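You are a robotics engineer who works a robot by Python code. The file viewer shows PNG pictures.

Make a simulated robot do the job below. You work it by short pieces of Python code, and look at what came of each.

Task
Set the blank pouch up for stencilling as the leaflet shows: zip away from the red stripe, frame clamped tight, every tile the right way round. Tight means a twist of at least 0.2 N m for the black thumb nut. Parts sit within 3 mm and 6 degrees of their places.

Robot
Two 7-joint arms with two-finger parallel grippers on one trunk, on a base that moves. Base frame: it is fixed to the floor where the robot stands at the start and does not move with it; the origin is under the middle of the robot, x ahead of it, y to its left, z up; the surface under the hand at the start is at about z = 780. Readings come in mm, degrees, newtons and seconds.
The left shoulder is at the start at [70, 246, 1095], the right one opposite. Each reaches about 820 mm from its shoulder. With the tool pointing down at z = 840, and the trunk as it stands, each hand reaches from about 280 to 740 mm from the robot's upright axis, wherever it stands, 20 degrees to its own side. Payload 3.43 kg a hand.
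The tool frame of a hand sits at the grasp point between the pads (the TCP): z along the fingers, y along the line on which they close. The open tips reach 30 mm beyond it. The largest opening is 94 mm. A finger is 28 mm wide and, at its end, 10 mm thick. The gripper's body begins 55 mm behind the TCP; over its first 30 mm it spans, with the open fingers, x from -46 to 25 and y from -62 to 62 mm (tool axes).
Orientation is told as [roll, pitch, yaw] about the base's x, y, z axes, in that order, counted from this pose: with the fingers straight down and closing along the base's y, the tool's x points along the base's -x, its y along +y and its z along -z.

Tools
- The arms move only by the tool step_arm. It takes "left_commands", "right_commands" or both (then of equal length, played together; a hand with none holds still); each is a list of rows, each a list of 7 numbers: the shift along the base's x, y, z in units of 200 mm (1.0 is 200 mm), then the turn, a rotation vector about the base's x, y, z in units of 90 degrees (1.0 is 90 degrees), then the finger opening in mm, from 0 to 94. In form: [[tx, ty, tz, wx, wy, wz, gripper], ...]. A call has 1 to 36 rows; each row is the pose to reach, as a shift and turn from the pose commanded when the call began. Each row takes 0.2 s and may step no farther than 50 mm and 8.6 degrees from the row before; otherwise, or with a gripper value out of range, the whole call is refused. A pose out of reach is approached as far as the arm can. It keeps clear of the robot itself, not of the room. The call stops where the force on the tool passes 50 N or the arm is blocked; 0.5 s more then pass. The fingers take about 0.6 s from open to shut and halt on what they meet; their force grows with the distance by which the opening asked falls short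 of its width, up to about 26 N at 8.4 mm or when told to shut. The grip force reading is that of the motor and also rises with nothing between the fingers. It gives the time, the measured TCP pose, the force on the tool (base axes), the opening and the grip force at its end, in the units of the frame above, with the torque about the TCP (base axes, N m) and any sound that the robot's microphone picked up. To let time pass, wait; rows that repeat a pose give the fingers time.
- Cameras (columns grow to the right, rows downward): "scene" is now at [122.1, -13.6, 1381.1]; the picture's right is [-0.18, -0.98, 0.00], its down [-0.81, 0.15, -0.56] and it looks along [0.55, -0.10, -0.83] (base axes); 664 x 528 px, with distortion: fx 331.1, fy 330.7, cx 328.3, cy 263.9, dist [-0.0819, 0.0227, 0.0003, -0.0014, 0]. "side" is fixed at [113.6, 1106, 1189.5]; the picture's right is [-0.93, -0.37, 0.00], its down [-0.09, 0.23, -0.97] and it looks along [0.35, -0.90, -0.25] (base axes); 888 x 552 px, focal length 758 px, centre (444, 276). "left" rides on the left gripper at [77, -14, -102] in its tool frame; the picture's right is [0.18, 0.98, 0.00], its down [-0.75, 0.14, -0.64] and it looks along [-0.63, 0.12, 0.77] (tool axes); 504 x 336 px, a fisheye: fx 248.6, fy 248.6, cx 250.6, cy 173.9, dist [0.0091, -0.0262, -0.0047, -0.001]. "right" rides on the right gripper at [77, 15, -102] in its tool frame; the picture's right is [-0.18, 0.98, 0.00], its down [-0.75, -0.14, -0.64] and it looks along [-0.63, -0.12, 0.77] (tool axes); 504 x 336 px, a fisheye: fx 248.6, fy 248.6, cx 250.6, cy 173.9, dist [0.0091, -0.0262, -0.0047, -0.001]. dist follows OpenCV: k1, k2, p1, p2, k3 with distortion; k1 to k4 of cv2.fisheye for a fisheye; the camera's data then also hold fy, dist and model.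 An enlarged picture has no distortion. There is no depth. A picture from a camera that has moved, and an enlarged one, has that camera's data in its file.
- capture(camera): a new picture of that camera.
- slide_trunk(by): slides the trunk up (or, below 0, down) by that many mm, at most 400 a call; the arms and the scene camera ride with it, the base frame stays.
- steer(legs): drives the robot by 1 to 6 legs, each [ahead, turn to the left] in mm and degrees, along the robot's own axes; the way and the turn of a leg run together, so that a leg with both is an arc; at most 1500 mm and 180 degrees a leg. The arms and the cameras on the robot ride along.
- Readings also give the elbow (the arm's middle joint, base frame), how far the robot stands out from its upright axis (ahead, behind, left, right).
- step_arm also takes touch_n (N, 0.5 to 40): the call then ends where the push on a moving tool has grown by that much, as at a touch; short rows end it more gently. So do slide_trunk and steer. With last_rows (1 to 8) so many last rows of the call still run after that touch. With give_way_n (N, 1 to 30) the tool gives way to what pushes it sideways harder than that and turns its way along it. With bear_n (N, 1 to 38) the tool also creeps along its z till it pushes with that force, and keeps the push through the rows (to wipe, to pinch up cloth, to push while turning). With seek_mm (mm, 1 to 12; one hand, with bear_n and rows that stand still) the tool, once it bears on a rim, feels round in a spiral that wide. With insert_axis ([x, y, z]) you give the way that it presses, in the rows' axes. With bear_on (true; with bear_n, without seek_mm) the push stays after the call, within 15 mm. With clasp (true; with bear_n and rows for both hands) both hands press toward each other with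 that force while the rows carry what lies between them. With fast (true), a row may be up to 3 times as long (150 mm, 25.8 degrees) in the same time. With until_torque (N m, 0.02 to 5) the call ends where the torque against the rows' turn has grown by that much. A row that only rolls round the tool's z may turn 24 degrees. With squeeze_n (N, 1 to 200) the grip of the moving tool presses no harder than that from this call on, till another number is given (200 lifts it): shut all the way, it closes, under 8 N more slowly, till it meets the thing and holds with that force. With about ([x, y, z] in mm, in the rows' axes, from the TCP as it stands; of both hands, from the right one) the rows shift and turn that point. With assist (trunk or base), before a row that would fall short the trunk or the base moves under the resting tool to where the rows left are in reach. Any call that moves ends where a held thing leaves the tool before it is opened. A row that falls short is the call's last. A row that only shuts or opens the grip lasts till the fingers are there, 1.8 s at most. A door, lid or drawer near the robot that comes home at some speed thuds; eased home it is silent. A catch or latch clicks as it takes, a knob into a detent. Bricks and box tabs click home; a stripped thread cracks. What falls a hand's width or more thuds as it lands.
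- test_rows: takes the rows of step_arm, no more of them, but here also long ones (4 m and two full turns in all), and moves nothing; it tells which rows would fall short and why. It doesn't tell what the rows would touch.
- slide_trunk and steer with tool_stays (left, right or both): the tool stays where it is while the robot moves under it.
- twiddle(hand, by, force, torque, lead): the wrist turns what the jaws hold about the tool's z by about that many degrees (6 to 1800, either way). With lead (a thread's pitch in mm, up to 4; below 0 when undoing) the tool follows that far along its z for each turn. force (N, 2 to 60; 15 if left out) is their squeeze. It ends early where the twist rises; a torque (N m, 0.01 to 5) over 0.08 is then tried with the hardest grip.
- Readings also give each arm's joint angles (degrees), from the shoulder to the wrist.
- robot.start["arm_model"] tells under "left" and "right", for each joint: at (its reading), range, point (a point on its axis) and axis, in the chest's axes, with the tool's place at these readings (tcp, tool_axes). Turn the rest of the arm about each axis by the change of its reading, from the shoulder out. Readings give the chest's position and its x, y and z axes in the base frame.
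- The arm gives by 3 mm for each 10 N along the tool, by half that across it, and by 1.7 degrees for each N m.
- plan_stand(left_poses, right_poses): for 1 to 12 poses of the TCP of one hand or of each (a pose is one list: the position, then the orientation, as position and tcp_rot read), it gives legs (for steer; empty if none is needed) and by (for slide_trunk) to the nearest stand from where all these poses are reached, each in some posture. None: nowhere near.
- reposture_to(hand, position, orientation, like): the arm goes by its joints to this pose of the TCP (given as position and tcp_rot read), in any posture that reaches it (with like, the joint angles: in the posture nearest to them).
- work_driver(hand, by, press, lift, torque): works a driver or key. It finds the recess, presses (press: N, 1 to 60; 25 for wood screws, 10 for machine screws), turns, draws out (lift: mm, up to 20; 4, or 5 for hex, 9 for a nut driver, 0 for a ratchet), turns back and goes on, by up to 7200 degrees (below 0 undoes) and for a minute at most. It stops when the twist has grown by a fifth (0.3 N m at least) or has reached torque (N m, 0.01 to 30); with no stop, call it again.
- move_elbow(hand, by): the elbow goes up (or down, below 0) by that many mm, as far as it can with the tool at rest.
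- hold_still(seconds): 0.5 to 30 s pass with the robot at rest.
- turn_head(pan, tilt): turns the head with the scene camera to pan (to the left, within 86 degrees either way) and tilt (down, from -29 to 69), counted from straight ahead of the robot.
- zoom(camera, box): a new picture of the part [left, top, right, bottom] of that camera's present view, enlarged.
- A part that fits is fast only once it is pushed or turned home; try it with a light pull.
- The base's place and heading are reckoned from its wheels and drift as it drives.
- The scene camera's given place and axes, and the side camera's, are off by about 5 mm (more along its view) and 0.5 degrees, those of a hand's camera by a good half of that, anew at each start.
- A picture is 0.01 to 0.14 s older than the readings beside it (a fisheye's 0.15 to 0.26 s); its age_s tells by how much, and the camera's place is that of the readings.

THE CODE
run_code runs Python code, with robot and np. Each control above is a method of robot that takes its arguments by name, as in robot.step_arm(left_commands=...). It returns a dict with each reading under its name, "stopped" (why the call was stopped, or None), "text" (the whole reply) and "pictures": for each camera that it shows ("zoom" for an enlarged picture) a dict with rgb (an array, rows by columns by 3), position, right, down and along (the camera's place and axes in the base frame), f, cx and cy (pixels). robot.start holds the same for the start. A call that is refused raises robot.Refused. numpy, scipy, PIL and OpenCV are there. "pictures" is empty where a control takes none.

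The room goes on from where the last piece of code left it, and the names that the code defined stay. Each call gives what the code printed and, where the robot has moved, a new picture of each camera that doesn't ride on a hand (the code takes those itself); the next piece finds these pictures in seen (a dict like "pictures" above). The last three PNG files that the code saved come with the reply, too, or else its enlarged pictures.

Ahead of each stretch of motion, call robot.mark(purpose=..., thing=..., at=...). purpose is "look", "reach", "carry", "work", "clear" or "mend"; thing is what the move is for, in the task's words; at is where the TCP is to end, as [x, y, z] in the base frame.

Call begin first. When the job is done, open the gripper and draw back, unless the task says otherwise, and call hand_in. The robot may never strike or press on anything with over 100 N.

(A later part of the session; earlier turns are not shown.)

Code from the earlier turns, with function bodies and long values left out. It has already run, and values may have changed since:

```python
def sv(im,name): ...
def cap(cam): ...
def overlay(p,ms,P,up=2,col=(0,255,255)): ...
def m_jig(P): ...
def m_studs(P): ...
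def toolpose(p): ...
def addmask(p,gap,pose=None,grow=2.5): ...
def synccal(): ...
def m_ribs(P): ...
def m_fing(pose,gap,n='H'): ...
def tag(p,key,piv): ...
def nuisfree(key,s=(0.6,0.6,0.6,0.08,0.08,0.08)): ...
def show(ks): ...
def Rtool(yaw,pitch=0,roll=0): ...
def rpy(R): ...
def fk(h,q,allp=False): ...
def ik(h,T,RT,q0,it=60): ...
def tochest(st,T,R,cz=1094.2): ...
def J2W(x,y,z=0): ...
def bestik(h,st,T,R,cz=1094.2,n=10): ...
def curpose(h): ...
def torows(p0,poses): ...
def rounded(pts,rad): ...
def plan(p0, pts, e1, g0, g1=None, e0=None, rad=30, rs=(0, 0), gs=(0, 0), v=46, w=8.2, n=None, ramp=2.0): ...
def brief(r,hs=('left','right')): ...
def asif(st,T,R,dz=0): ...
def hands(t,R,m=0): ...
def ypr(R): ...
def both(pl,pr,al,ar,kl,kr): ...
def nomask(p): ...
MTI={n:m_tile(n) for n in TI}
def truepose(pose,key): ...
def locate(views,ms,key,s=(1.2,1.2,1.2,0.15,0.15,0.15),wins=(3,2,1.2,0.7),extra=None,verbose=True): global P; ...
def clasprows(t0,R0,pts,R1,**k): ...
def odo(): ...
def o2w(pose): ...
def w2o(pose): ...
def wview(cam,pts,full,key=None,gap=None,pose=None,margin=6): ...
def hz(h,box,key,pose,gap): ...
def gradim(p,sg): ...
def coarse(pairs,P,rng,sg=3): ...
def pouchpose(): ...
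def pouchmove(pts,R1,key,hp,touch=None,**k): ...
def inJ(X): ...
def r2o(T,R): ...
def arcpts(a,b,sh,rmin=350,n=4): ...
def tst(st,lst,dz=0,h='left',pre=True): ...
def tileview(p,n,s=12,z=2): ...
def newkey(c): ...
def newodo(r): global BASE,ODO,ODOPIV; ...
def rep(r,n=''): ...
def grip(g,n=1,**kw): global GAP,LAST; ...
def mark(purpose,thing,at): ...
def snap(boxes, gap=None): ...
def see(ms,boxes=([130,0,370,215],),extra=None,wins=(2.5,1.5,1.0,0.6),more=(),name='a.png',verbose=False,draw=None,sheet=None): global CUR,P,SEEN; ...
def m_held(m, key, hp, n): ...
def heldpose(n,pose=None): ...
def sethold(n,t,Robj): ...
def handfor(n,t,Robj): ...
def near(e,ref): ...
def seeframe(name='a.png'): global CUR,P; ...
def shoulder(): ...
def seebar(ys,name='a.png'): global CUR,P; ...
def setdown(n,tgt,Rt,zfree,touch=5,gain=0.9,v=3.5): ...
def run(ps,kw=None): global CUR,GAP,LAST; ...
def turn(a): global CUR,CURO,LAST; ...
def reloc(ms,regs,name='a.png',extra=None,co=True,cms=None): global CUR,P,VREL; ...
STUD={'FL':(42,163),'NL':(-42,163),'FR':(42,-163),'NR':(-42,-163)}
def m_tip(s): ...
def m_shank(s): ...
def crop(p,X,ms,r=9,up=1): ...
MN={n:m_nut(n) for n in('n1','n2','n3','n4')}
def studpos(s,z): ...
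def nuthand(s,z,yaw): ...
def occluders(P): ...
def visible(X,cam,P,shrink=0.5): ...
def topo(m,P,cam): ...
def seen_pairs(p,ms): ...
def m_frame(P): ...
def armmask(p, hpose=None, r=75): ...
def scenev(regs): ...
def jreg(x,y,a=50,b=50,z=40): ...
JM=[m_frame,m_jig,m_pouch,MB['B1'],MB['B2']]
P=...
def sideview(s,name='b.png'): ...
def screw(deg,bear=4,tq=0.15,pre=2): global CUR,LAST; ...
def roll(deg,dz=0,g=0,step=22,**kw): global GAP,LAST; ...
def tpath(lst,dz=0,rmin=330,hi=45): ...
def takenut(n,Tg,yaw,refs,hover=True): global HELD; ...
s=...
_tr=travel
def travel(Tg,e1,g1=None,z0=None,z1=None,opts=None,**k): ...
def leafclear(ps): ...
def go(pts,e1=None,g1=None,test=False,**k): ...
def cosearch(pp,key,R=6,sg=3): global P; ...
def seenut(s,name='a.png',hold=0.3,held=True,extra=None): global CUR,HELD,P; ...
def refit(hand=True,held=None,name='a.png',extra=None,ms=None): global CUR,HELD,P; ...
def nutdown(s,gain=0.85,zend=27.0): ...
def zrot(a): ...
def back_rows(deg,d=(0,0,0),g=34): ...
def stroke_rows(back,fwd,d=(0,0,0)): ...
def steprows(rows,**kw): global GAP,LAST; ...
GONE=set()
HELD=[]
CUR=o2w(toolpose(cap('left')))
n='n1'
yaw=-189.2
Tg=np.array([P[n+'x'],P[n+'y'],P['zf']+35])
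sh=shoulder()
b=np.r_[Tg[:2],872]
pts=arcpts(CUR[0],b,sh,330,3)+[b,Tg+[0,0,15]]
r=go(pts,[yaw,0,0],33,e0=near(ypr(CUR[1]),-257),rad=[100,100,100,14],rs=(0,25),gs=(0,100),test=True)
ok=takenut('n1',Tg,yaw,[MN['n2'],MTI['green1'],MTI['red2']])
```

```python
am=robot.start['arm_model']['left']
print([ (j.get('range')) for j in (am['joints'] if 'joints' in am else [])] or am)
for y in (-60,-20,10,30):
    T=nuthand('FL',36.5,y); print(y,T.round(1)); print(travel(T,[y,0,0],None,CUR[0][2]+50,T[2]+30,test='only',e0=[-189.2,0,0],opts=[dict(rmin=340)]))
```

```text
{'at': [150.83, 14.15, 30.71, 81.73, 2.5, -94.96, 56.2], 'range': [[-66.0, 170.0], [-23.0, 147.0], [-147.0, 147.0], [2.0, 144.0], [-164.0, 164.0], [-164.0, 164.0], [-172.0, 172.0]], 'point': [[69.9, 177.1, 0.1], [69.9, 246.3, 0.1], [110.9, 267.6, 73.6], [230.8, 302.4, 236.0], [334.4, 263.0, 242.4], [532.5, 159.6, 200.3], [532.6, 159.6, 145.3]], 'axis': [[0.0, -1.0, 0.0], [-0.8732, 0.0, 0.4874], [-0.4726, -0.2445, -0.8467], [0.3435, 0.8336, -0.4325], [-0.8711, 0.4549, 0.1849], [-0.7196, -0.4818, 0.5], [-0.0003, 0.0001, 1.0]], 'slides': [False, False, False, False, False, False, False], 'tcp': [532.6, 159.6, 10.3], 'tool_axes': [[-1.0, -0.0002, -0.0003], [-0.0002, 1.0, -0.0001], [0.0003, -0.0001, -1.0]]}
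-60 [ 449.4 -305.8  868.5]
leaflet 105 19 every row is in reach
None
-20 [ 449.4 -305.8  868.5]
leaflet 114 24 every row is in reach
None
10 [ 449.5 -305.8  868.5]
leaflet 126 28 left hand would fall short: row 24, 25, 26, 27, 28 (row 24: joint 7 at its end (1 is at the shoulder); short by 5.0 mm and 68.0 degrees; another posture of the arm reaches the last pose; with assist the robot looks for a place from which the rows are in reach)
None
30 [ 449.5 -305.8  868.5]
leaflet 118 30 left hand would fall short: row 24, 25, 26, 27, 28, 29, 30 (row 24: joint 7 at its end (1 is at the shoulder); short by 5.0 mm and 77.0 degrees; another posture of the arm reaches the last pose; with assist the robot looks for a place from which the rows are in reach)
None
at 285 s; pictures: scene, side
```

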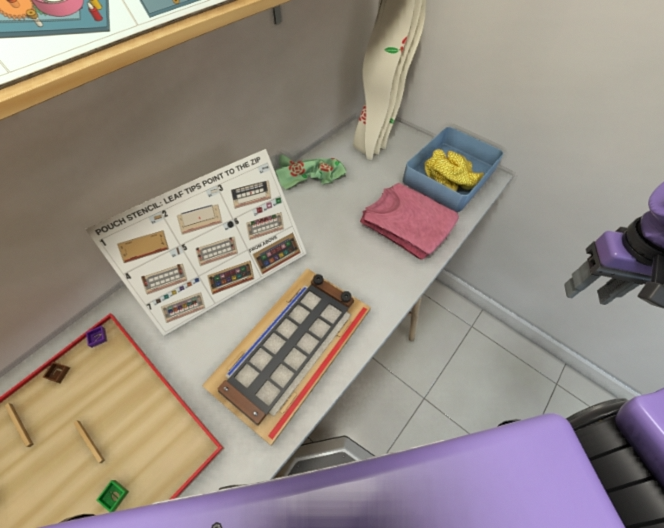

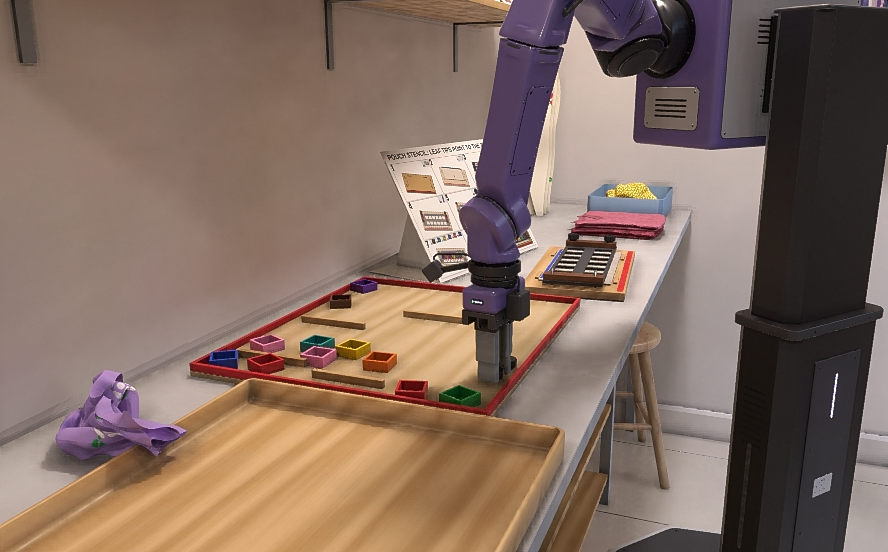

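```python
y=-60; T=nuthand('FL',37.5,y); mark('carry','thumb nut',T-[0,0,10])
r=travel(T,[y,0,0],None,CUR[0][2]+50,T[2]+30,e0=[-189.2,0,0],opts=[dict(rmin=340)])
seenut('FL')
```

```text
[19 rows] t 288.9 stop: None F [0.4, -0.2, -1.0] M [0.01, 0.01, 0.01] gap 24.9 grip 25.8 q [44.6, 56.5, 99.0, 127.9, -97.3, -98.5, 79.8] cz 1251.9 left joints allow a turn about the tool's z of: [250.0, -90.0]
coarse {'L76_0': np.float64(1.5), 'L76_1': np.float64(0.0), 'L76_2': np.float64(1.5)} peak/median 1.60
n 591 median|r| 0.07 inl 0.91
hNx=-0.03(0.19)  hNy=0.07(0.18)  hNz=-35.40(0.26)  hNa=-147.77(6.25)
L76_0=1.12  L76_1=0.21  L76_2=0.93  S75_0=-0.08  S75_1=-0.12  S75_2=-0.17
nut - stud [ 0.9  -1.25 38.6 ] hand [-60.45  -0.05  -0.32] tcp-stud [ 1.02 -1.2  74.  ]
at 289 s; pictures: scene, side, a.png
```

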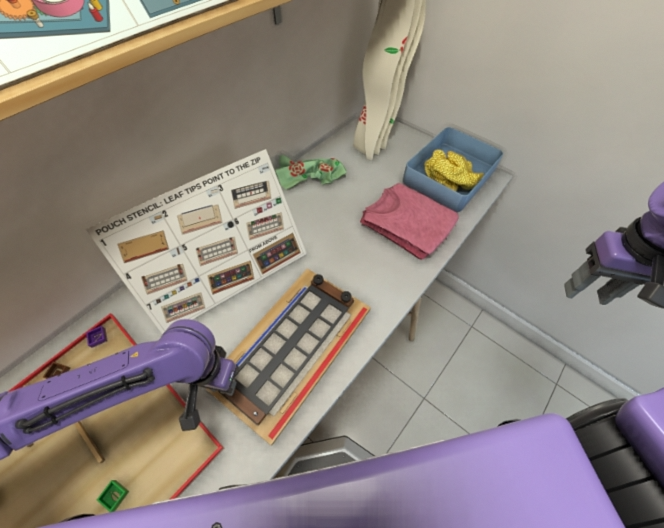

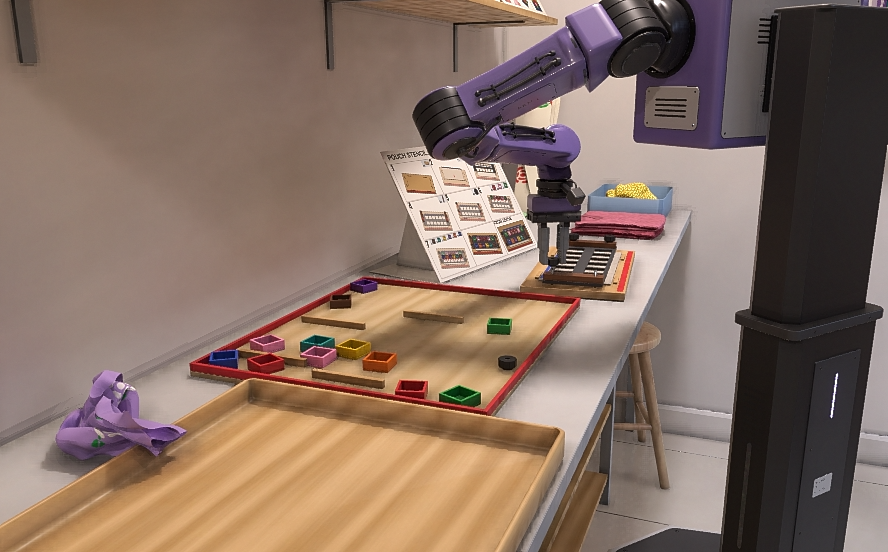

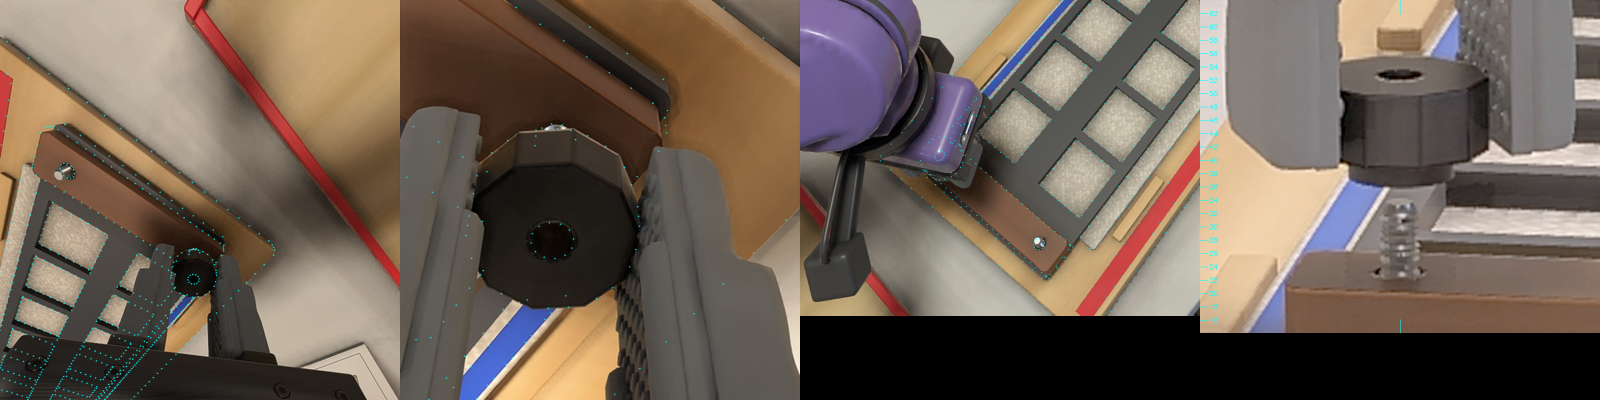

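```python
r=nutdown('FL'); seenut('FL')
```

```text
[8 rows] t 290.6 stop: stopped in row 6 (left hand): the force on the tool changed by as much as was asked; the commanded pose now lies on the row's line, as far along as the tool got F [1.0, 0.4, -0.1] M [-0.01, 0.02, 0.04] gap 24.9 grip 25.9 q [44.6, 56.2, 98.3, 127.5, -98.0, -98.5, 80.5] cz 1251.9 left joints allow a turn about the tool's z of: [250.0, -90.0] | stopped in row 6 (left hand): the force on the tool changed by as much as was asked; the commanded pose now lies on the row's line, as far along as the tool got
coarse {'L78_0': np.float64(1.5), 'L78_1': np.float64(2.25), 'L78_2': np.float64(3.0)} peak/median 1.59
n 558 median|r| 0.07 inl 0.93
hNx=-0.05(0.19)  hNy=0.09(0.18)  hNz=-35.43(0.26)  hNa=-147.55(6.41)
L78_0=1.43  L78_1=0.37  L78_2=-0.00  S77_0=-0.09  S77_1=-0.06  S77_2=-0.08
nut - stud [ 0.38  0.29 33.09] hand [-59.98   0.16   0.16] tcp-stud [ 0.26  0.08 68.52]
at 291 s; pictures: scene, side, a.png
```

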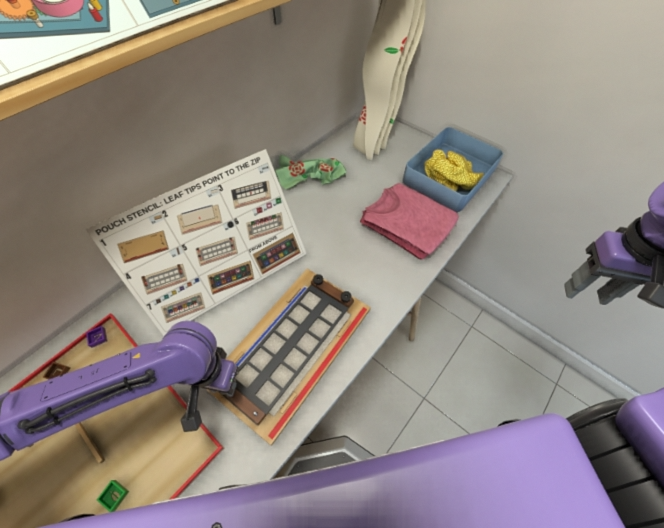

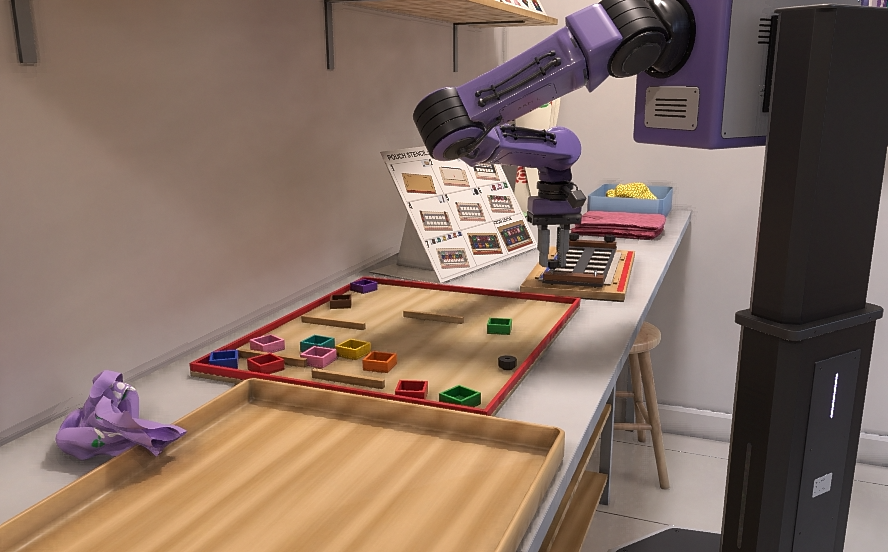

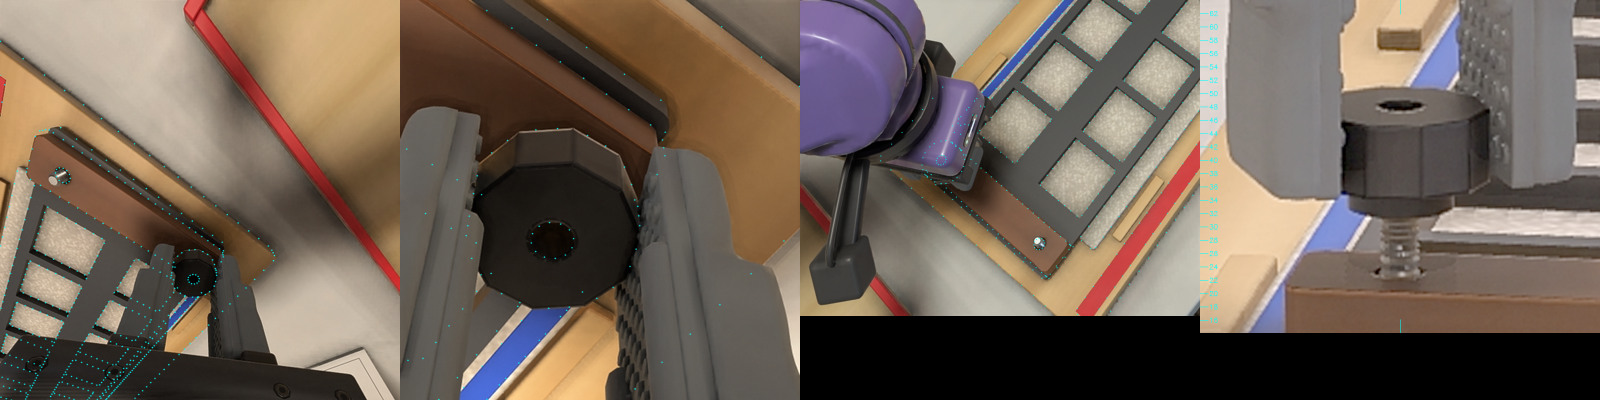

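```python
t=heldpose('hN')[0]; e=studpos('FL',0)-t; d=np.r_[e[:2]*0.7,0]; T0,R0=CUR; z0=inJ(t)[2]
ps=[(T0+d+[0,0,z-z0],R0,0) for z in (32.6,31.6,30.2,28.6,27.0)]
r=run(ps,dict(touch_n=4)); seenut('FL')
```

```text
[5 rows] t 292.6 stop: stopped in row 5 (left hand): the force on the tool changed by as much as was asked; the commanded pose now lies on the row's line, as far along as the tool got F [0.4, -0.8, -0.5] M [-0.08, -0.01, -0.02] gap 24.3 grip 26.1 q [44.1, 55.9, 97.7, 126.8, -99.3, -97.4, 79.9] cz 1251.9 left joints allow a turn about the tool's z of: [250.0, -90.0] | stopped in row 5 (left hand): the force on the tool changed by as much as was asked; the commanded pose now lies on the row's line, as far along as the tool got
coarse {'L80_0': np.float64(0.75), 'L80_1': np.float64(1.5), 'L80_2': np.float64(3.0)} peak/median 1.59
n 551 median|r| 0.08 inl 0.92
hNx=0.15(0.24)  hNy=0.09(0.20)  hNz=-35.30(0.27)  hNa=-151.80(9.89)
L80_0=0.89  L80_1=-0.08  L80_2=0.37  S79_0=0.10  S79_1=-0.15  S79_2=-0.24
nut - stud [ 0.16  0.21 26.64] hand [-60.08   0.1    0.13] tcp-stud [-0.03  0.21 61.94]
at 293 s; pictures: scene, side, a.png
```

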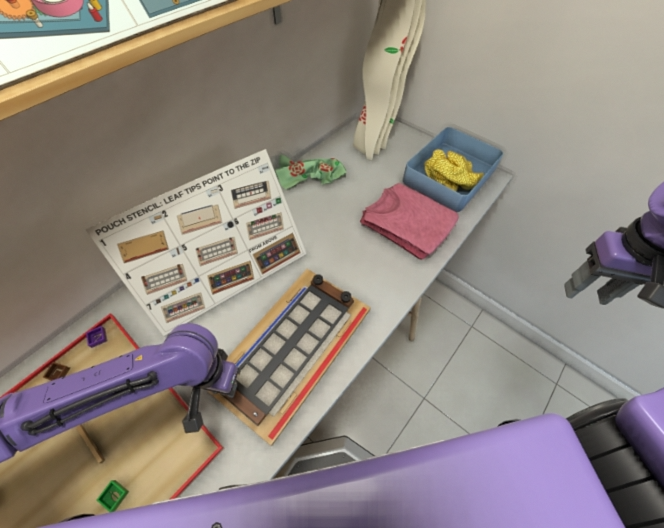

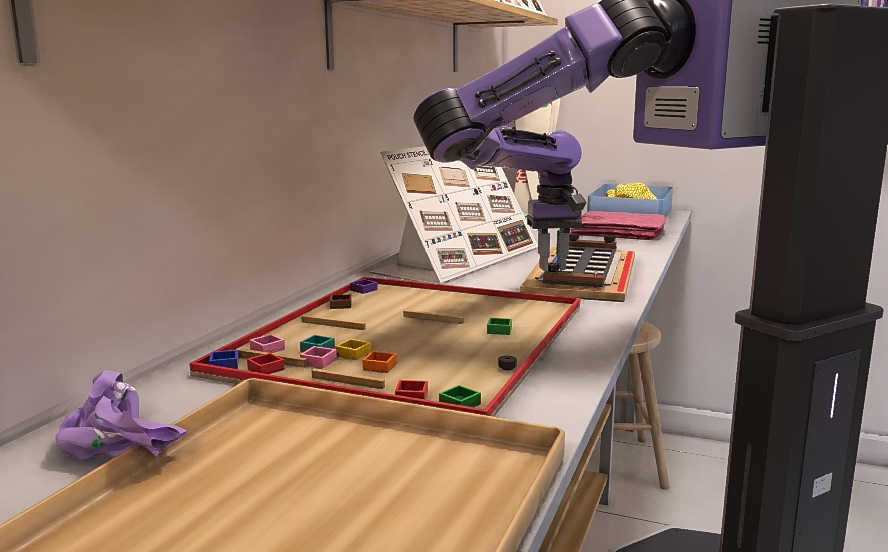

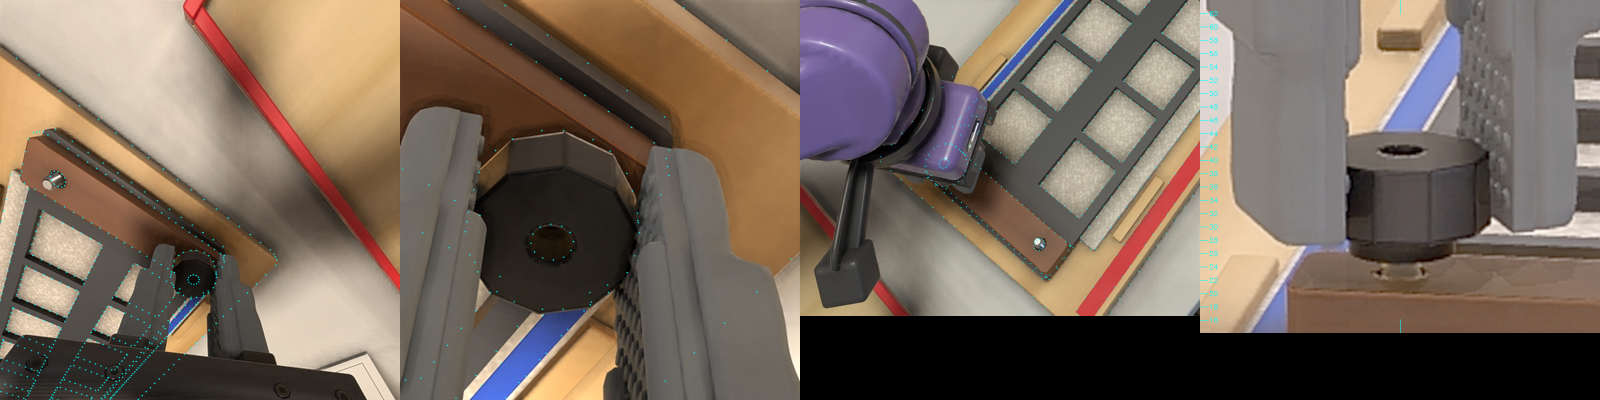

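```python
mark('work','thumb nut',studpos('FL',58))
r=screw(216,bear=4,tq=0.15,pre=1)
seenut('FL',hold=1.5)
```

```text
[11 rows] t 295.3 stop: None F [-0.2, -4.2, 1.9] M [-0.05, -0.02, 0.04] gap 24.2 grip 26.2 q [68.8, 54.8, 72.3, 126.6, -98.3, -83.6, -134.6] cz 1251.6 left joints allow a turn about the tool's z of: [40.0, -310.0]
coarse {'L82_0': np.float64(4.5), 'L82_1': np.float64(-4.5), 'L82_2': np.float64(3.0)} peak/median 1.41
n 460 median|r| 0.06 inl 0.85
hNx=0.54(0.64)  hNy=-0.03(0.22)  hNz=-35.22(0.99)  hNa=-144.59(6.46)
L82_0=3.64  L82_1=-2.92  L82_2=0.34  S81_0=0.06  S81_1=-0.21  S81_2=-0.17
nut - stud [ 3.19 -4.83 26.13] hand [83.94  0.29 -0.11] tcp-stud [ 3.02 -5.17 61.35]
at 295 s; pictures: scene, side, a.png
```

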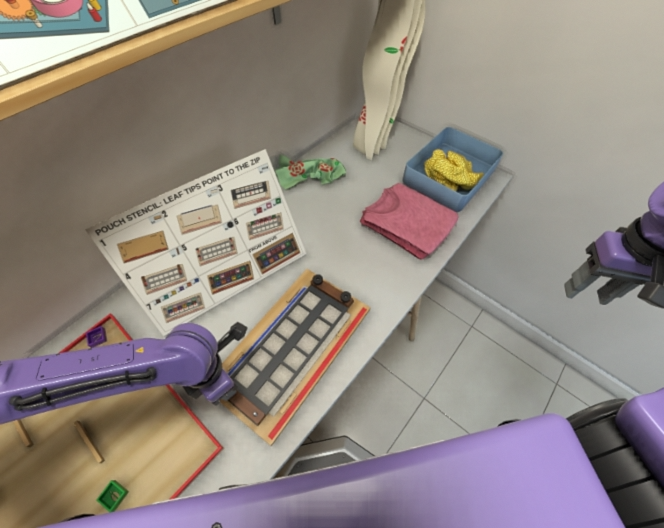

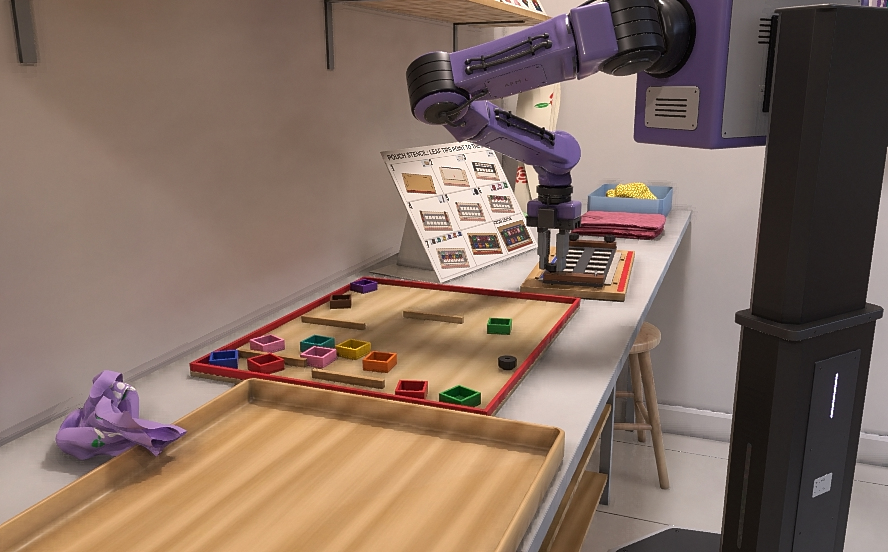

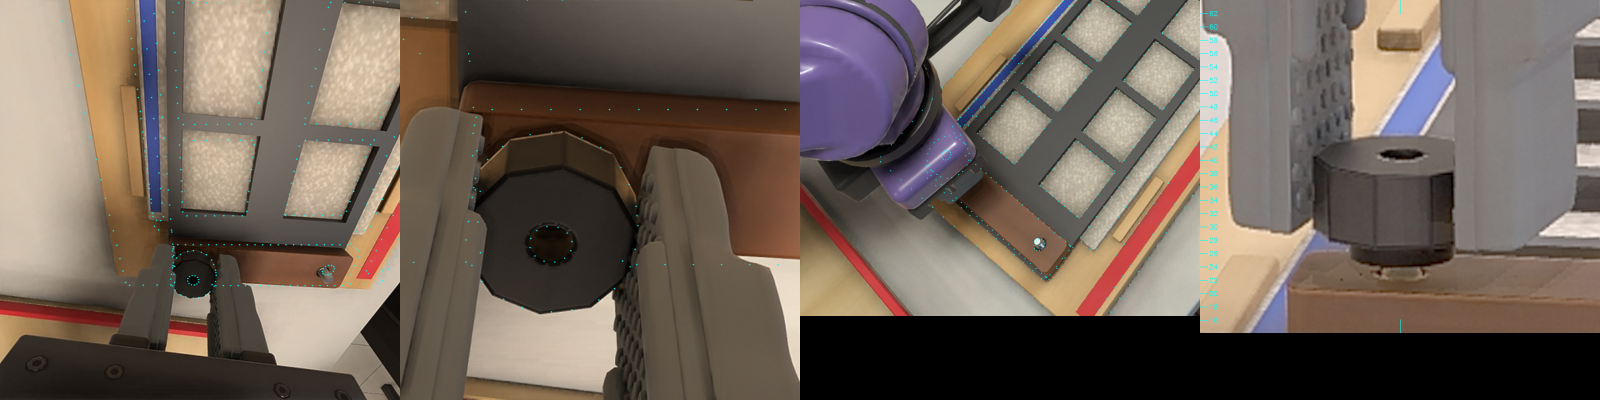

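```python
P0=dict(P)
P['hNx']=0.15;P['hNy']=0.09;P['hNz']=-35.3
CUR=(studpos('FL',61.3),Rtool(84))
V,key,hp,full=snap([[110,0,390,200],[205,85,305,185]]); print(inJ(o2w(hp)[0])-[42,163,0] if isinstance(hp,tuple) else hp)
refit(held=True)
print(inJ(CUR[0])-[42,163,0],ypr(CUR[1])); show('Jx Jy Ja Fx Fy Fa')
```

```text
[-0.26 -1.86 61.01]
n 2717 median|r| 0.06 inl 0.94
Fx=422.56(0.05)  Fy=-472.44(0.24)  B1x=407.66(0.13)  B1y=-309.72(0.26)  B2x=437.83(0.16)  B2y=-634.27(0.28)  Ux=422.11(0.05)  Uy=-472.39(0.37)  Jx=422.34(0.04)  Jy=-471.87(0.22)  Ja=5.29(0.02)  Fz=801.36(0.07)  B1z=807.79(0.09)  B2z=807.02(0.09)  Fa=95.01(0.02)  B1a=4.70(0.17)  B2a=5.51(0.16)  Ua=-85.12(0.03)  Fp=-0.06(0.02)  Fr=0.03(0.04)
F [ 0.17 -0.59  4.75] 89.73 | B1 [  0.33 162.81  11.18] -0.59 | B2 [   0.46 -163.14   10.4 ] 0.22 | U [-0.28 -0.49  1.82] -90.41 | 
[ 0.83 -0.69 61.66] [83.93  0.26 -0.09]
Jx=422.34  Jy=-471.87  Ja=5.29  Fx=422.56  Fy=-472.44  Fa=95.01
at 295 s; pictures: a.png
```

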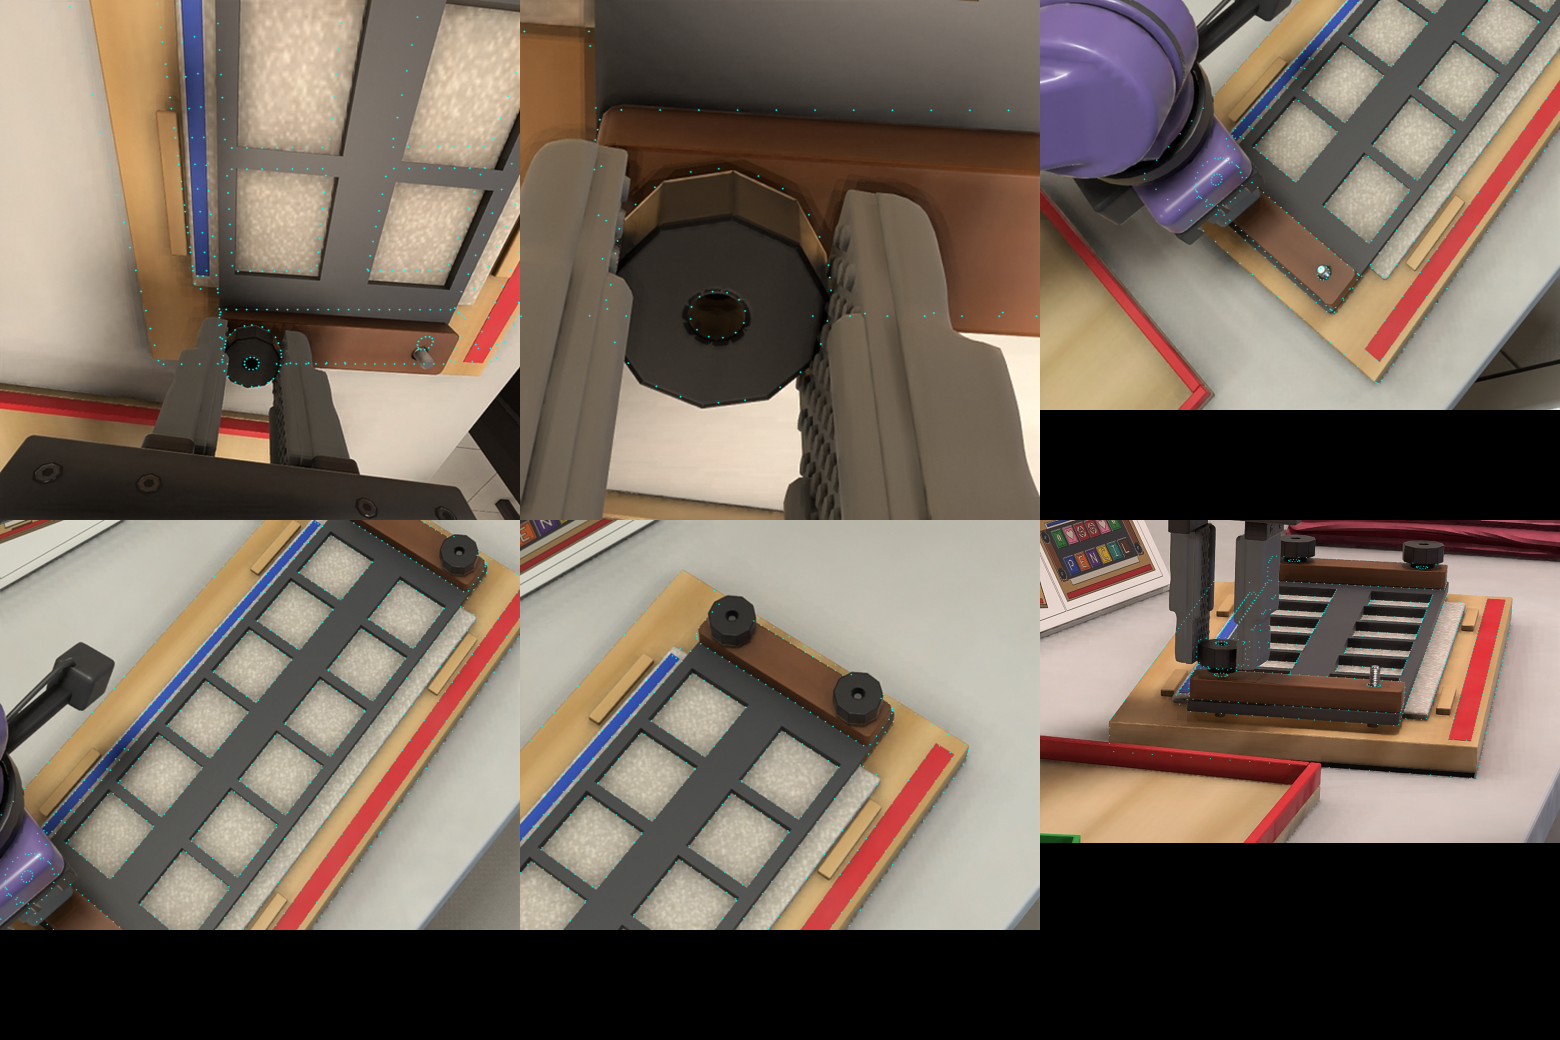

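```python
import time
a=robot.capture(camera='left'); print(a['text'][:600]); print(a['pictures']['left'].keys())
time.sleep(0.6)
b=robot.capture(camera='left'); print(b['text'][:600])
print(np.abs(a['pictures']['left']['rgb'].astype(float)-b['pictures']['left']['rgb']).mean())
V,key,hp,full=snap([[0,0,503,335]]); sv(overlay(V[0],JM,P),'a.png')
```

```text
taken
dict_keys(['position', 'right', 'down', 'along', 'f', 'cx', 'cy', 'fy', 'dist', 'model', 'age_s', 'rgb'])
taken
2.906795241244646
at 295 s; pictures: a.png
```

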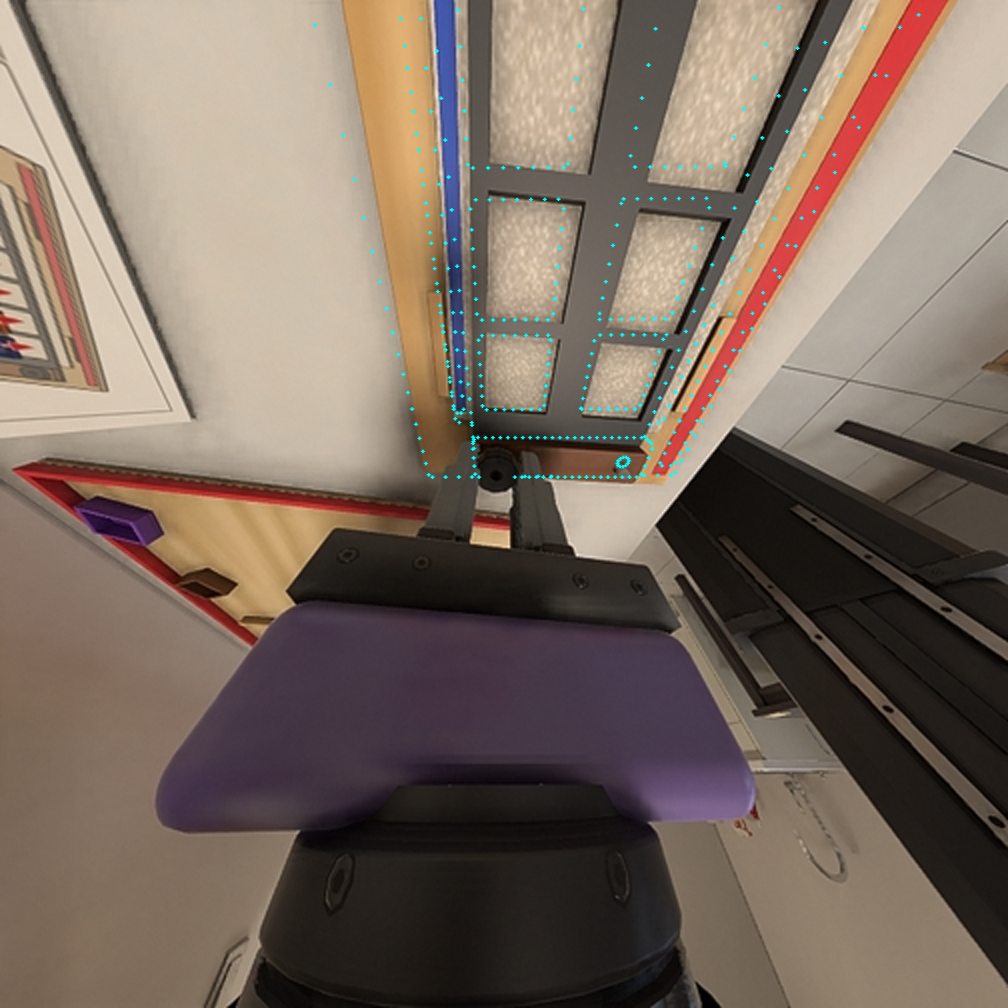

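```python
print(robot.test_rows(left_commands=stroke_rows(216,216,(0,-0.2,-4)))['text'])
for i in range(4):
    r=steprows(stroke_rows(216,216,(0,-0.2,-4) if i==0 else (0,0,0)))
    if r['stopped'] or np.linalg.norm(r['left_force'][:2])>7 or abs(r['left_torque'][2])>0.12: break
sideview('FL')
```

```text
left hand would fall short: row 10, 11, 12, 13, 14 (row 10: joint 5, 7 at its end (1 is at the shoulder); short by 2.0 mm and 48.0 degrees; another posture of the arm reaches the last pose; with assist the robot looks for a place from which the rows are in reach)
[22 rows] t 301.5 stop: None F [2.3, -3.1, 0.6] M [0.01, -0.02, -0.01] gap 24.3 grip 25.6 q [68.2, 54.2, 71.9, 125.8, -99.0, -83.0, -135.0] cz 1251.0 left joints allow a turn about the tool's z of: [40.0, -310.0]
[22 rows] t 307.2 stop: None F [1.9, -3.1, 0.1] M [-0.01, -0.05, -0.03] gap 25.4 grip 25.9 q [68.1, 54.1, 72.0, 125.8, -99.1, -83.4, -134.7] cz 1251.5 left joints allow a turn about the tool's z of: [40.0, -310.0]
[22 rows] t 313.0 stop: None F [-0.3, -3.4, -0.5] M [-0.04, 0.01, 0.06] gap 25.8 grip 25.6 q [68.4, 54.2, 71.8, 125.6, -98.6, -82.9, -135.5] cz 1251.1 left joints allow a turn about the tool's z of: [40.0, -310.0]
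[22 rows] t 318.8 stop: None F [0.7, -2.5, 0.5] M [-0.03, -0.02, 0.04] gap 25.8 grip 26.1 q [68.1, 54.3, 72.0, 125.9, -99.2, -83.2, -134.6] cz 1251.2 left joints allow a turn about the tool's z of: [40.0, -310.0]
at 319 s; pictures: scene, side, b.png
```

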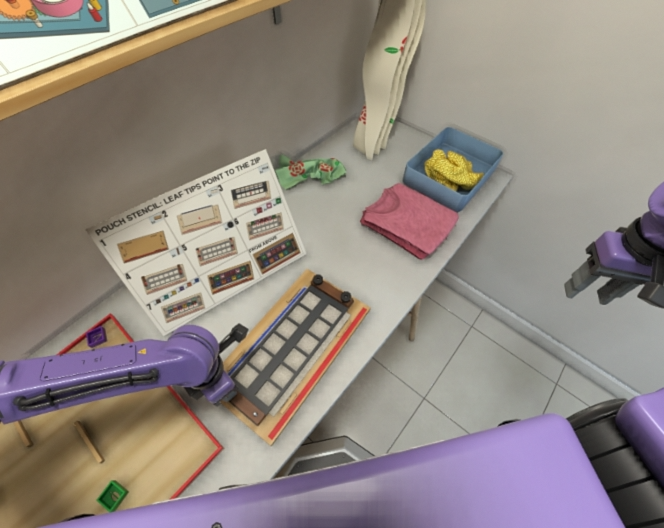

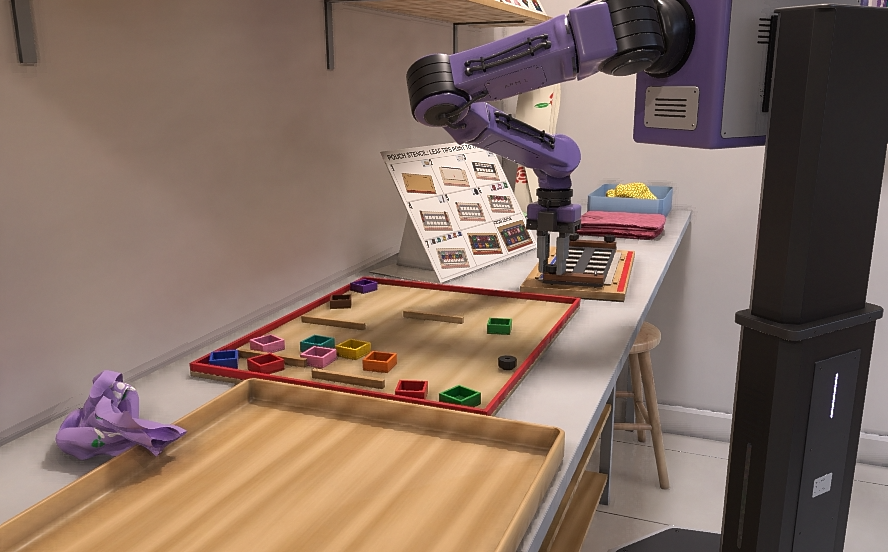

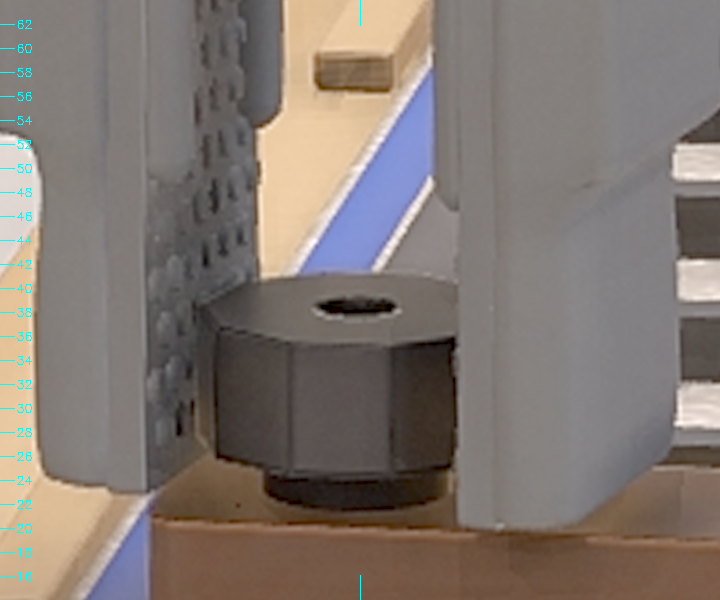

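```python
x,y=studpos('FL',0)[:2]; P['n1x'],P['n1y'],P['n1z']=x,y,P['Jz']+23.55; GONE.discard('n1'); HELD=[]
CUR=(studpos('FL',57.3),Rtool(84)); print(o2w(toolpose(cap('left')))[0]-CUR[0])
n='n2'; yaw=-176; Tg=np.array([P[n+'x'],P[n+'y'],P['zf']+35])
GAP=33
print(travel(Tg+[0,0,16],[yaw,0,0],33,CUR[0][2]+45,Tg[2]+60,test='only',e0=[-276,0,0],opts=[dict(rmin=340)]))
GAP=0
```

```text
[-0.32 -1.58 -2.19]
leaflet 114 17 every row is in reach
None
at 319 s; pictures: scene, side
```

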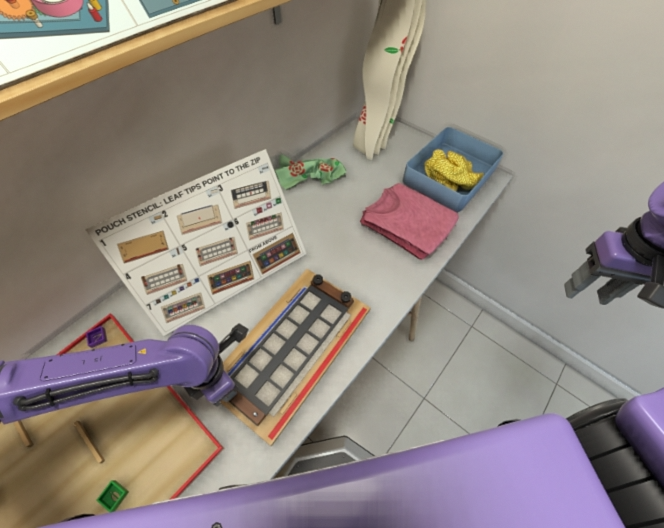

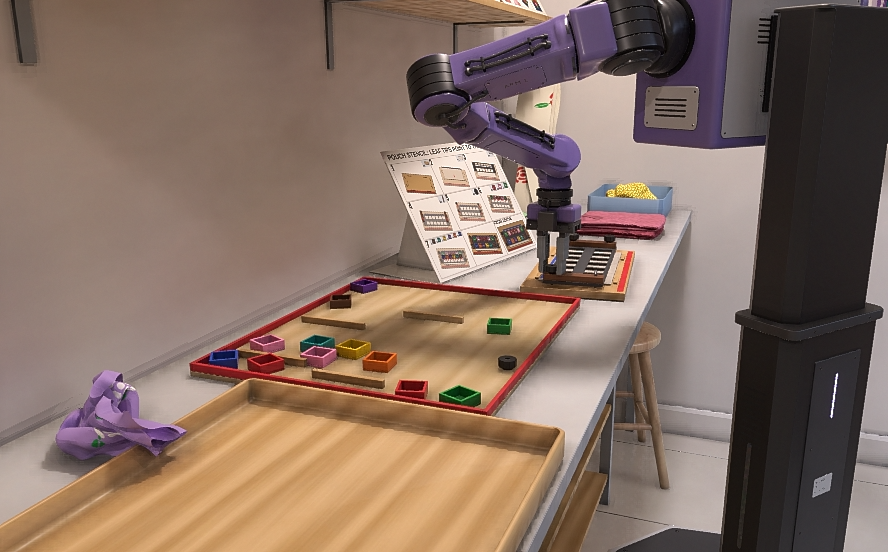

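```python
CUR=(studpos('FL',56.3)+[0,0.3,0],Rtool(84))
mark('clear','thumb nut',CUR[0]+[0,0,45]); grip(34)
mark('reach','thumb nut',Tg)
r=travel(Tg+[0,0,16],[yaw,0,0],34,CUR[0][2]+45,Tg[2]+60,e0=[-276,0,0],opts=[dict(rmin=340)])
V=see([MN['n2'],MTI['green1'],MTI['red2'],MTI['green2']],boxes=([60,0,440,220],[205,60,305,160]),extra={'n2x':0.5,'n2y':0.5,'n2a':10},sheet=500)
print(CUR[0]-Tg)
```

```text
[1 rows] t 319.4 stop: None F [0.3, -0.4, 0.0] M [0.0, -0.01, 0.01] gap 33.8 grip 0.2 q [68.2, 54.4, 72.0, 126.0, -99.1, -83.3, -134.7] cz 1250.7 left joints allow a turn about the tool's z of: [40.0, -310.0]
[17 rows] t 323.4 stop: None F [-0.2, 0.1, 0.1] M [0.0, 0.01, 0.02] gap 33.8 grip 0.1 q [57.2, 135.6, 46.4, 128.3, -115.6, -28.5, -126.9] cz 1252.5 left joints allow a turn about the tool's z of: [100.0, -310.0]
n 190 median|r| 0.10 inl 0.86
n2x=406.06(0.20)  n2y=129.23(0.25)  n2a=13.95(3.71)
hand [404.86 129.48 836.53] [-175.9    -0.08   -0.11] off plan [-1.22 -0.17 -0.86] [0.1  0.09 0.1 ]
[-1.22 -0.17 15.14]
at 323 s; pictures: scene, side, a.png
```

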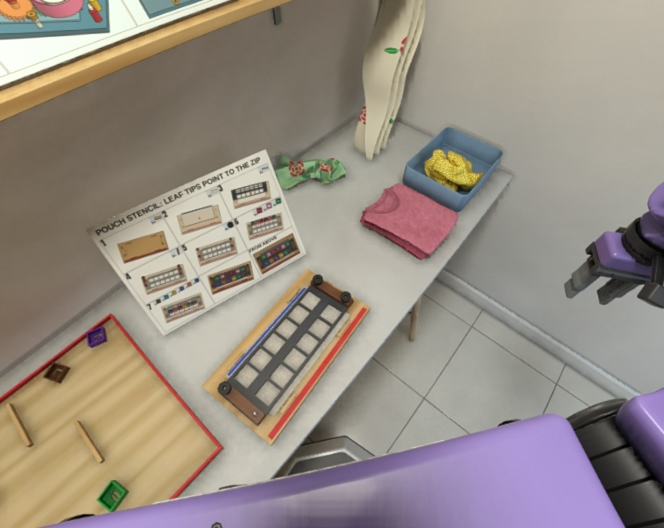

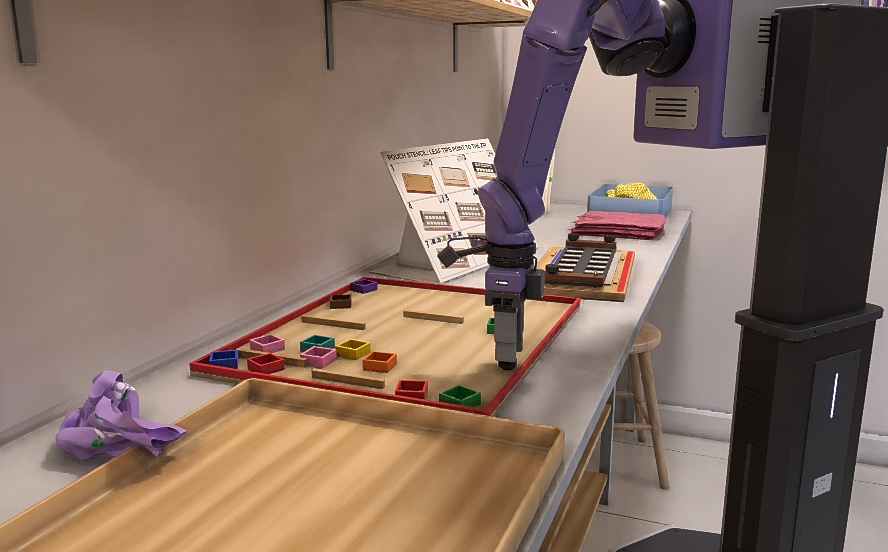

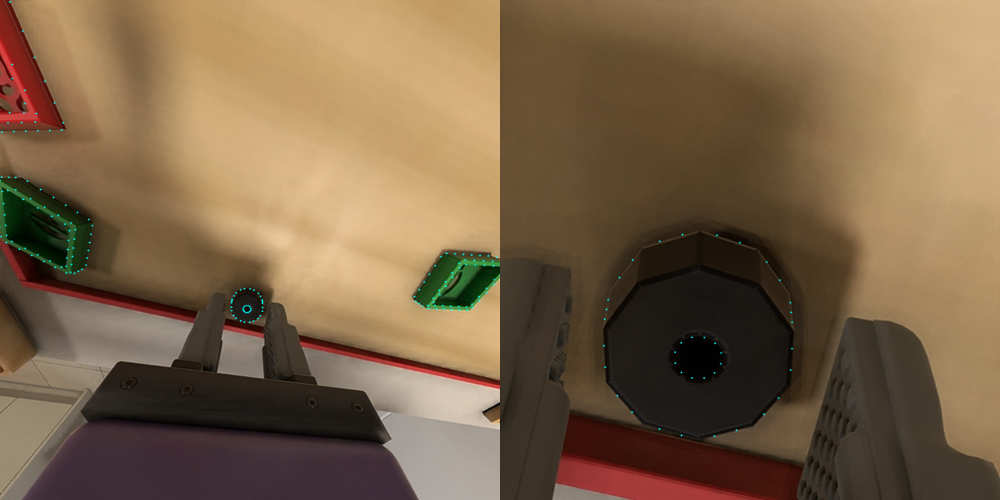

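```python
Tg=np.array([P[n+'x'],P[n+'y'],P['zf']+35])
ok=takenut('n2',Tg,yaw,[MTI['green1'],MTI['red2'],MTI['green2']]); print(ok)
for y in (-90,-75,-60):
    T=nuthand('NL',37.5,y); print(y,T.round(1)); travel(T,[y,0,0],None,CUR[0][2]+50,T[2]+30,test='only',e0=[yaw,0,0],opts=[dict(rmin=340)])
```

```text
[4 rows] t 324.4 stop: None F [1.0, 0.3, 0.0] M [0.01, -0.02, 0.04] gap 33.8 grip 0.0 q [60.2, 133.5, 43.5, 125.8, -117.7, -27.6, -126.1] cz 1251.7 left joints allow a turn about the tool's z of: [100.0, -310.0]
[1 rows] t 325.0 stop: None F [0.8, 0.4, 0.4] M [0.0, -0.03, 0.0] gap 25.4 grip 25.9 q [60.3, 133.5, 43.4, 125.8, -117.7, -27.7, -126.1] cz 1251.7 left joints allow a turn about the tool's z of: [100.0, -310.0]
n 43 median|r| 0.13 inl 0.88
n2x=406.94(1.00)  n2y=128.32(0.95)  n2a=13.76(5.26)
hand [407.07 128.5  821.33] [-176.39    0.18    0.35] off plan [ 1.02 -0.73 -0.07] [-0.34 -0.2  -0.4 ]
hNx=0.26  hNy=-0.04  hNz=-34.93  hNa=-169.85  hNp=0.11  hNr=0.38
True
-90 [ 365.5 -313.2  869. ]
leaflet 127 18 every row is in reach
-75 [ 365.5 -313.2  869. ]
leaflet 125 18 every row is in reach
-60 [ 365.4 -313.2  869. ]
leaflet 124 18 every row is in reach
at 325 s; pictures: scene, side, c.png
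```

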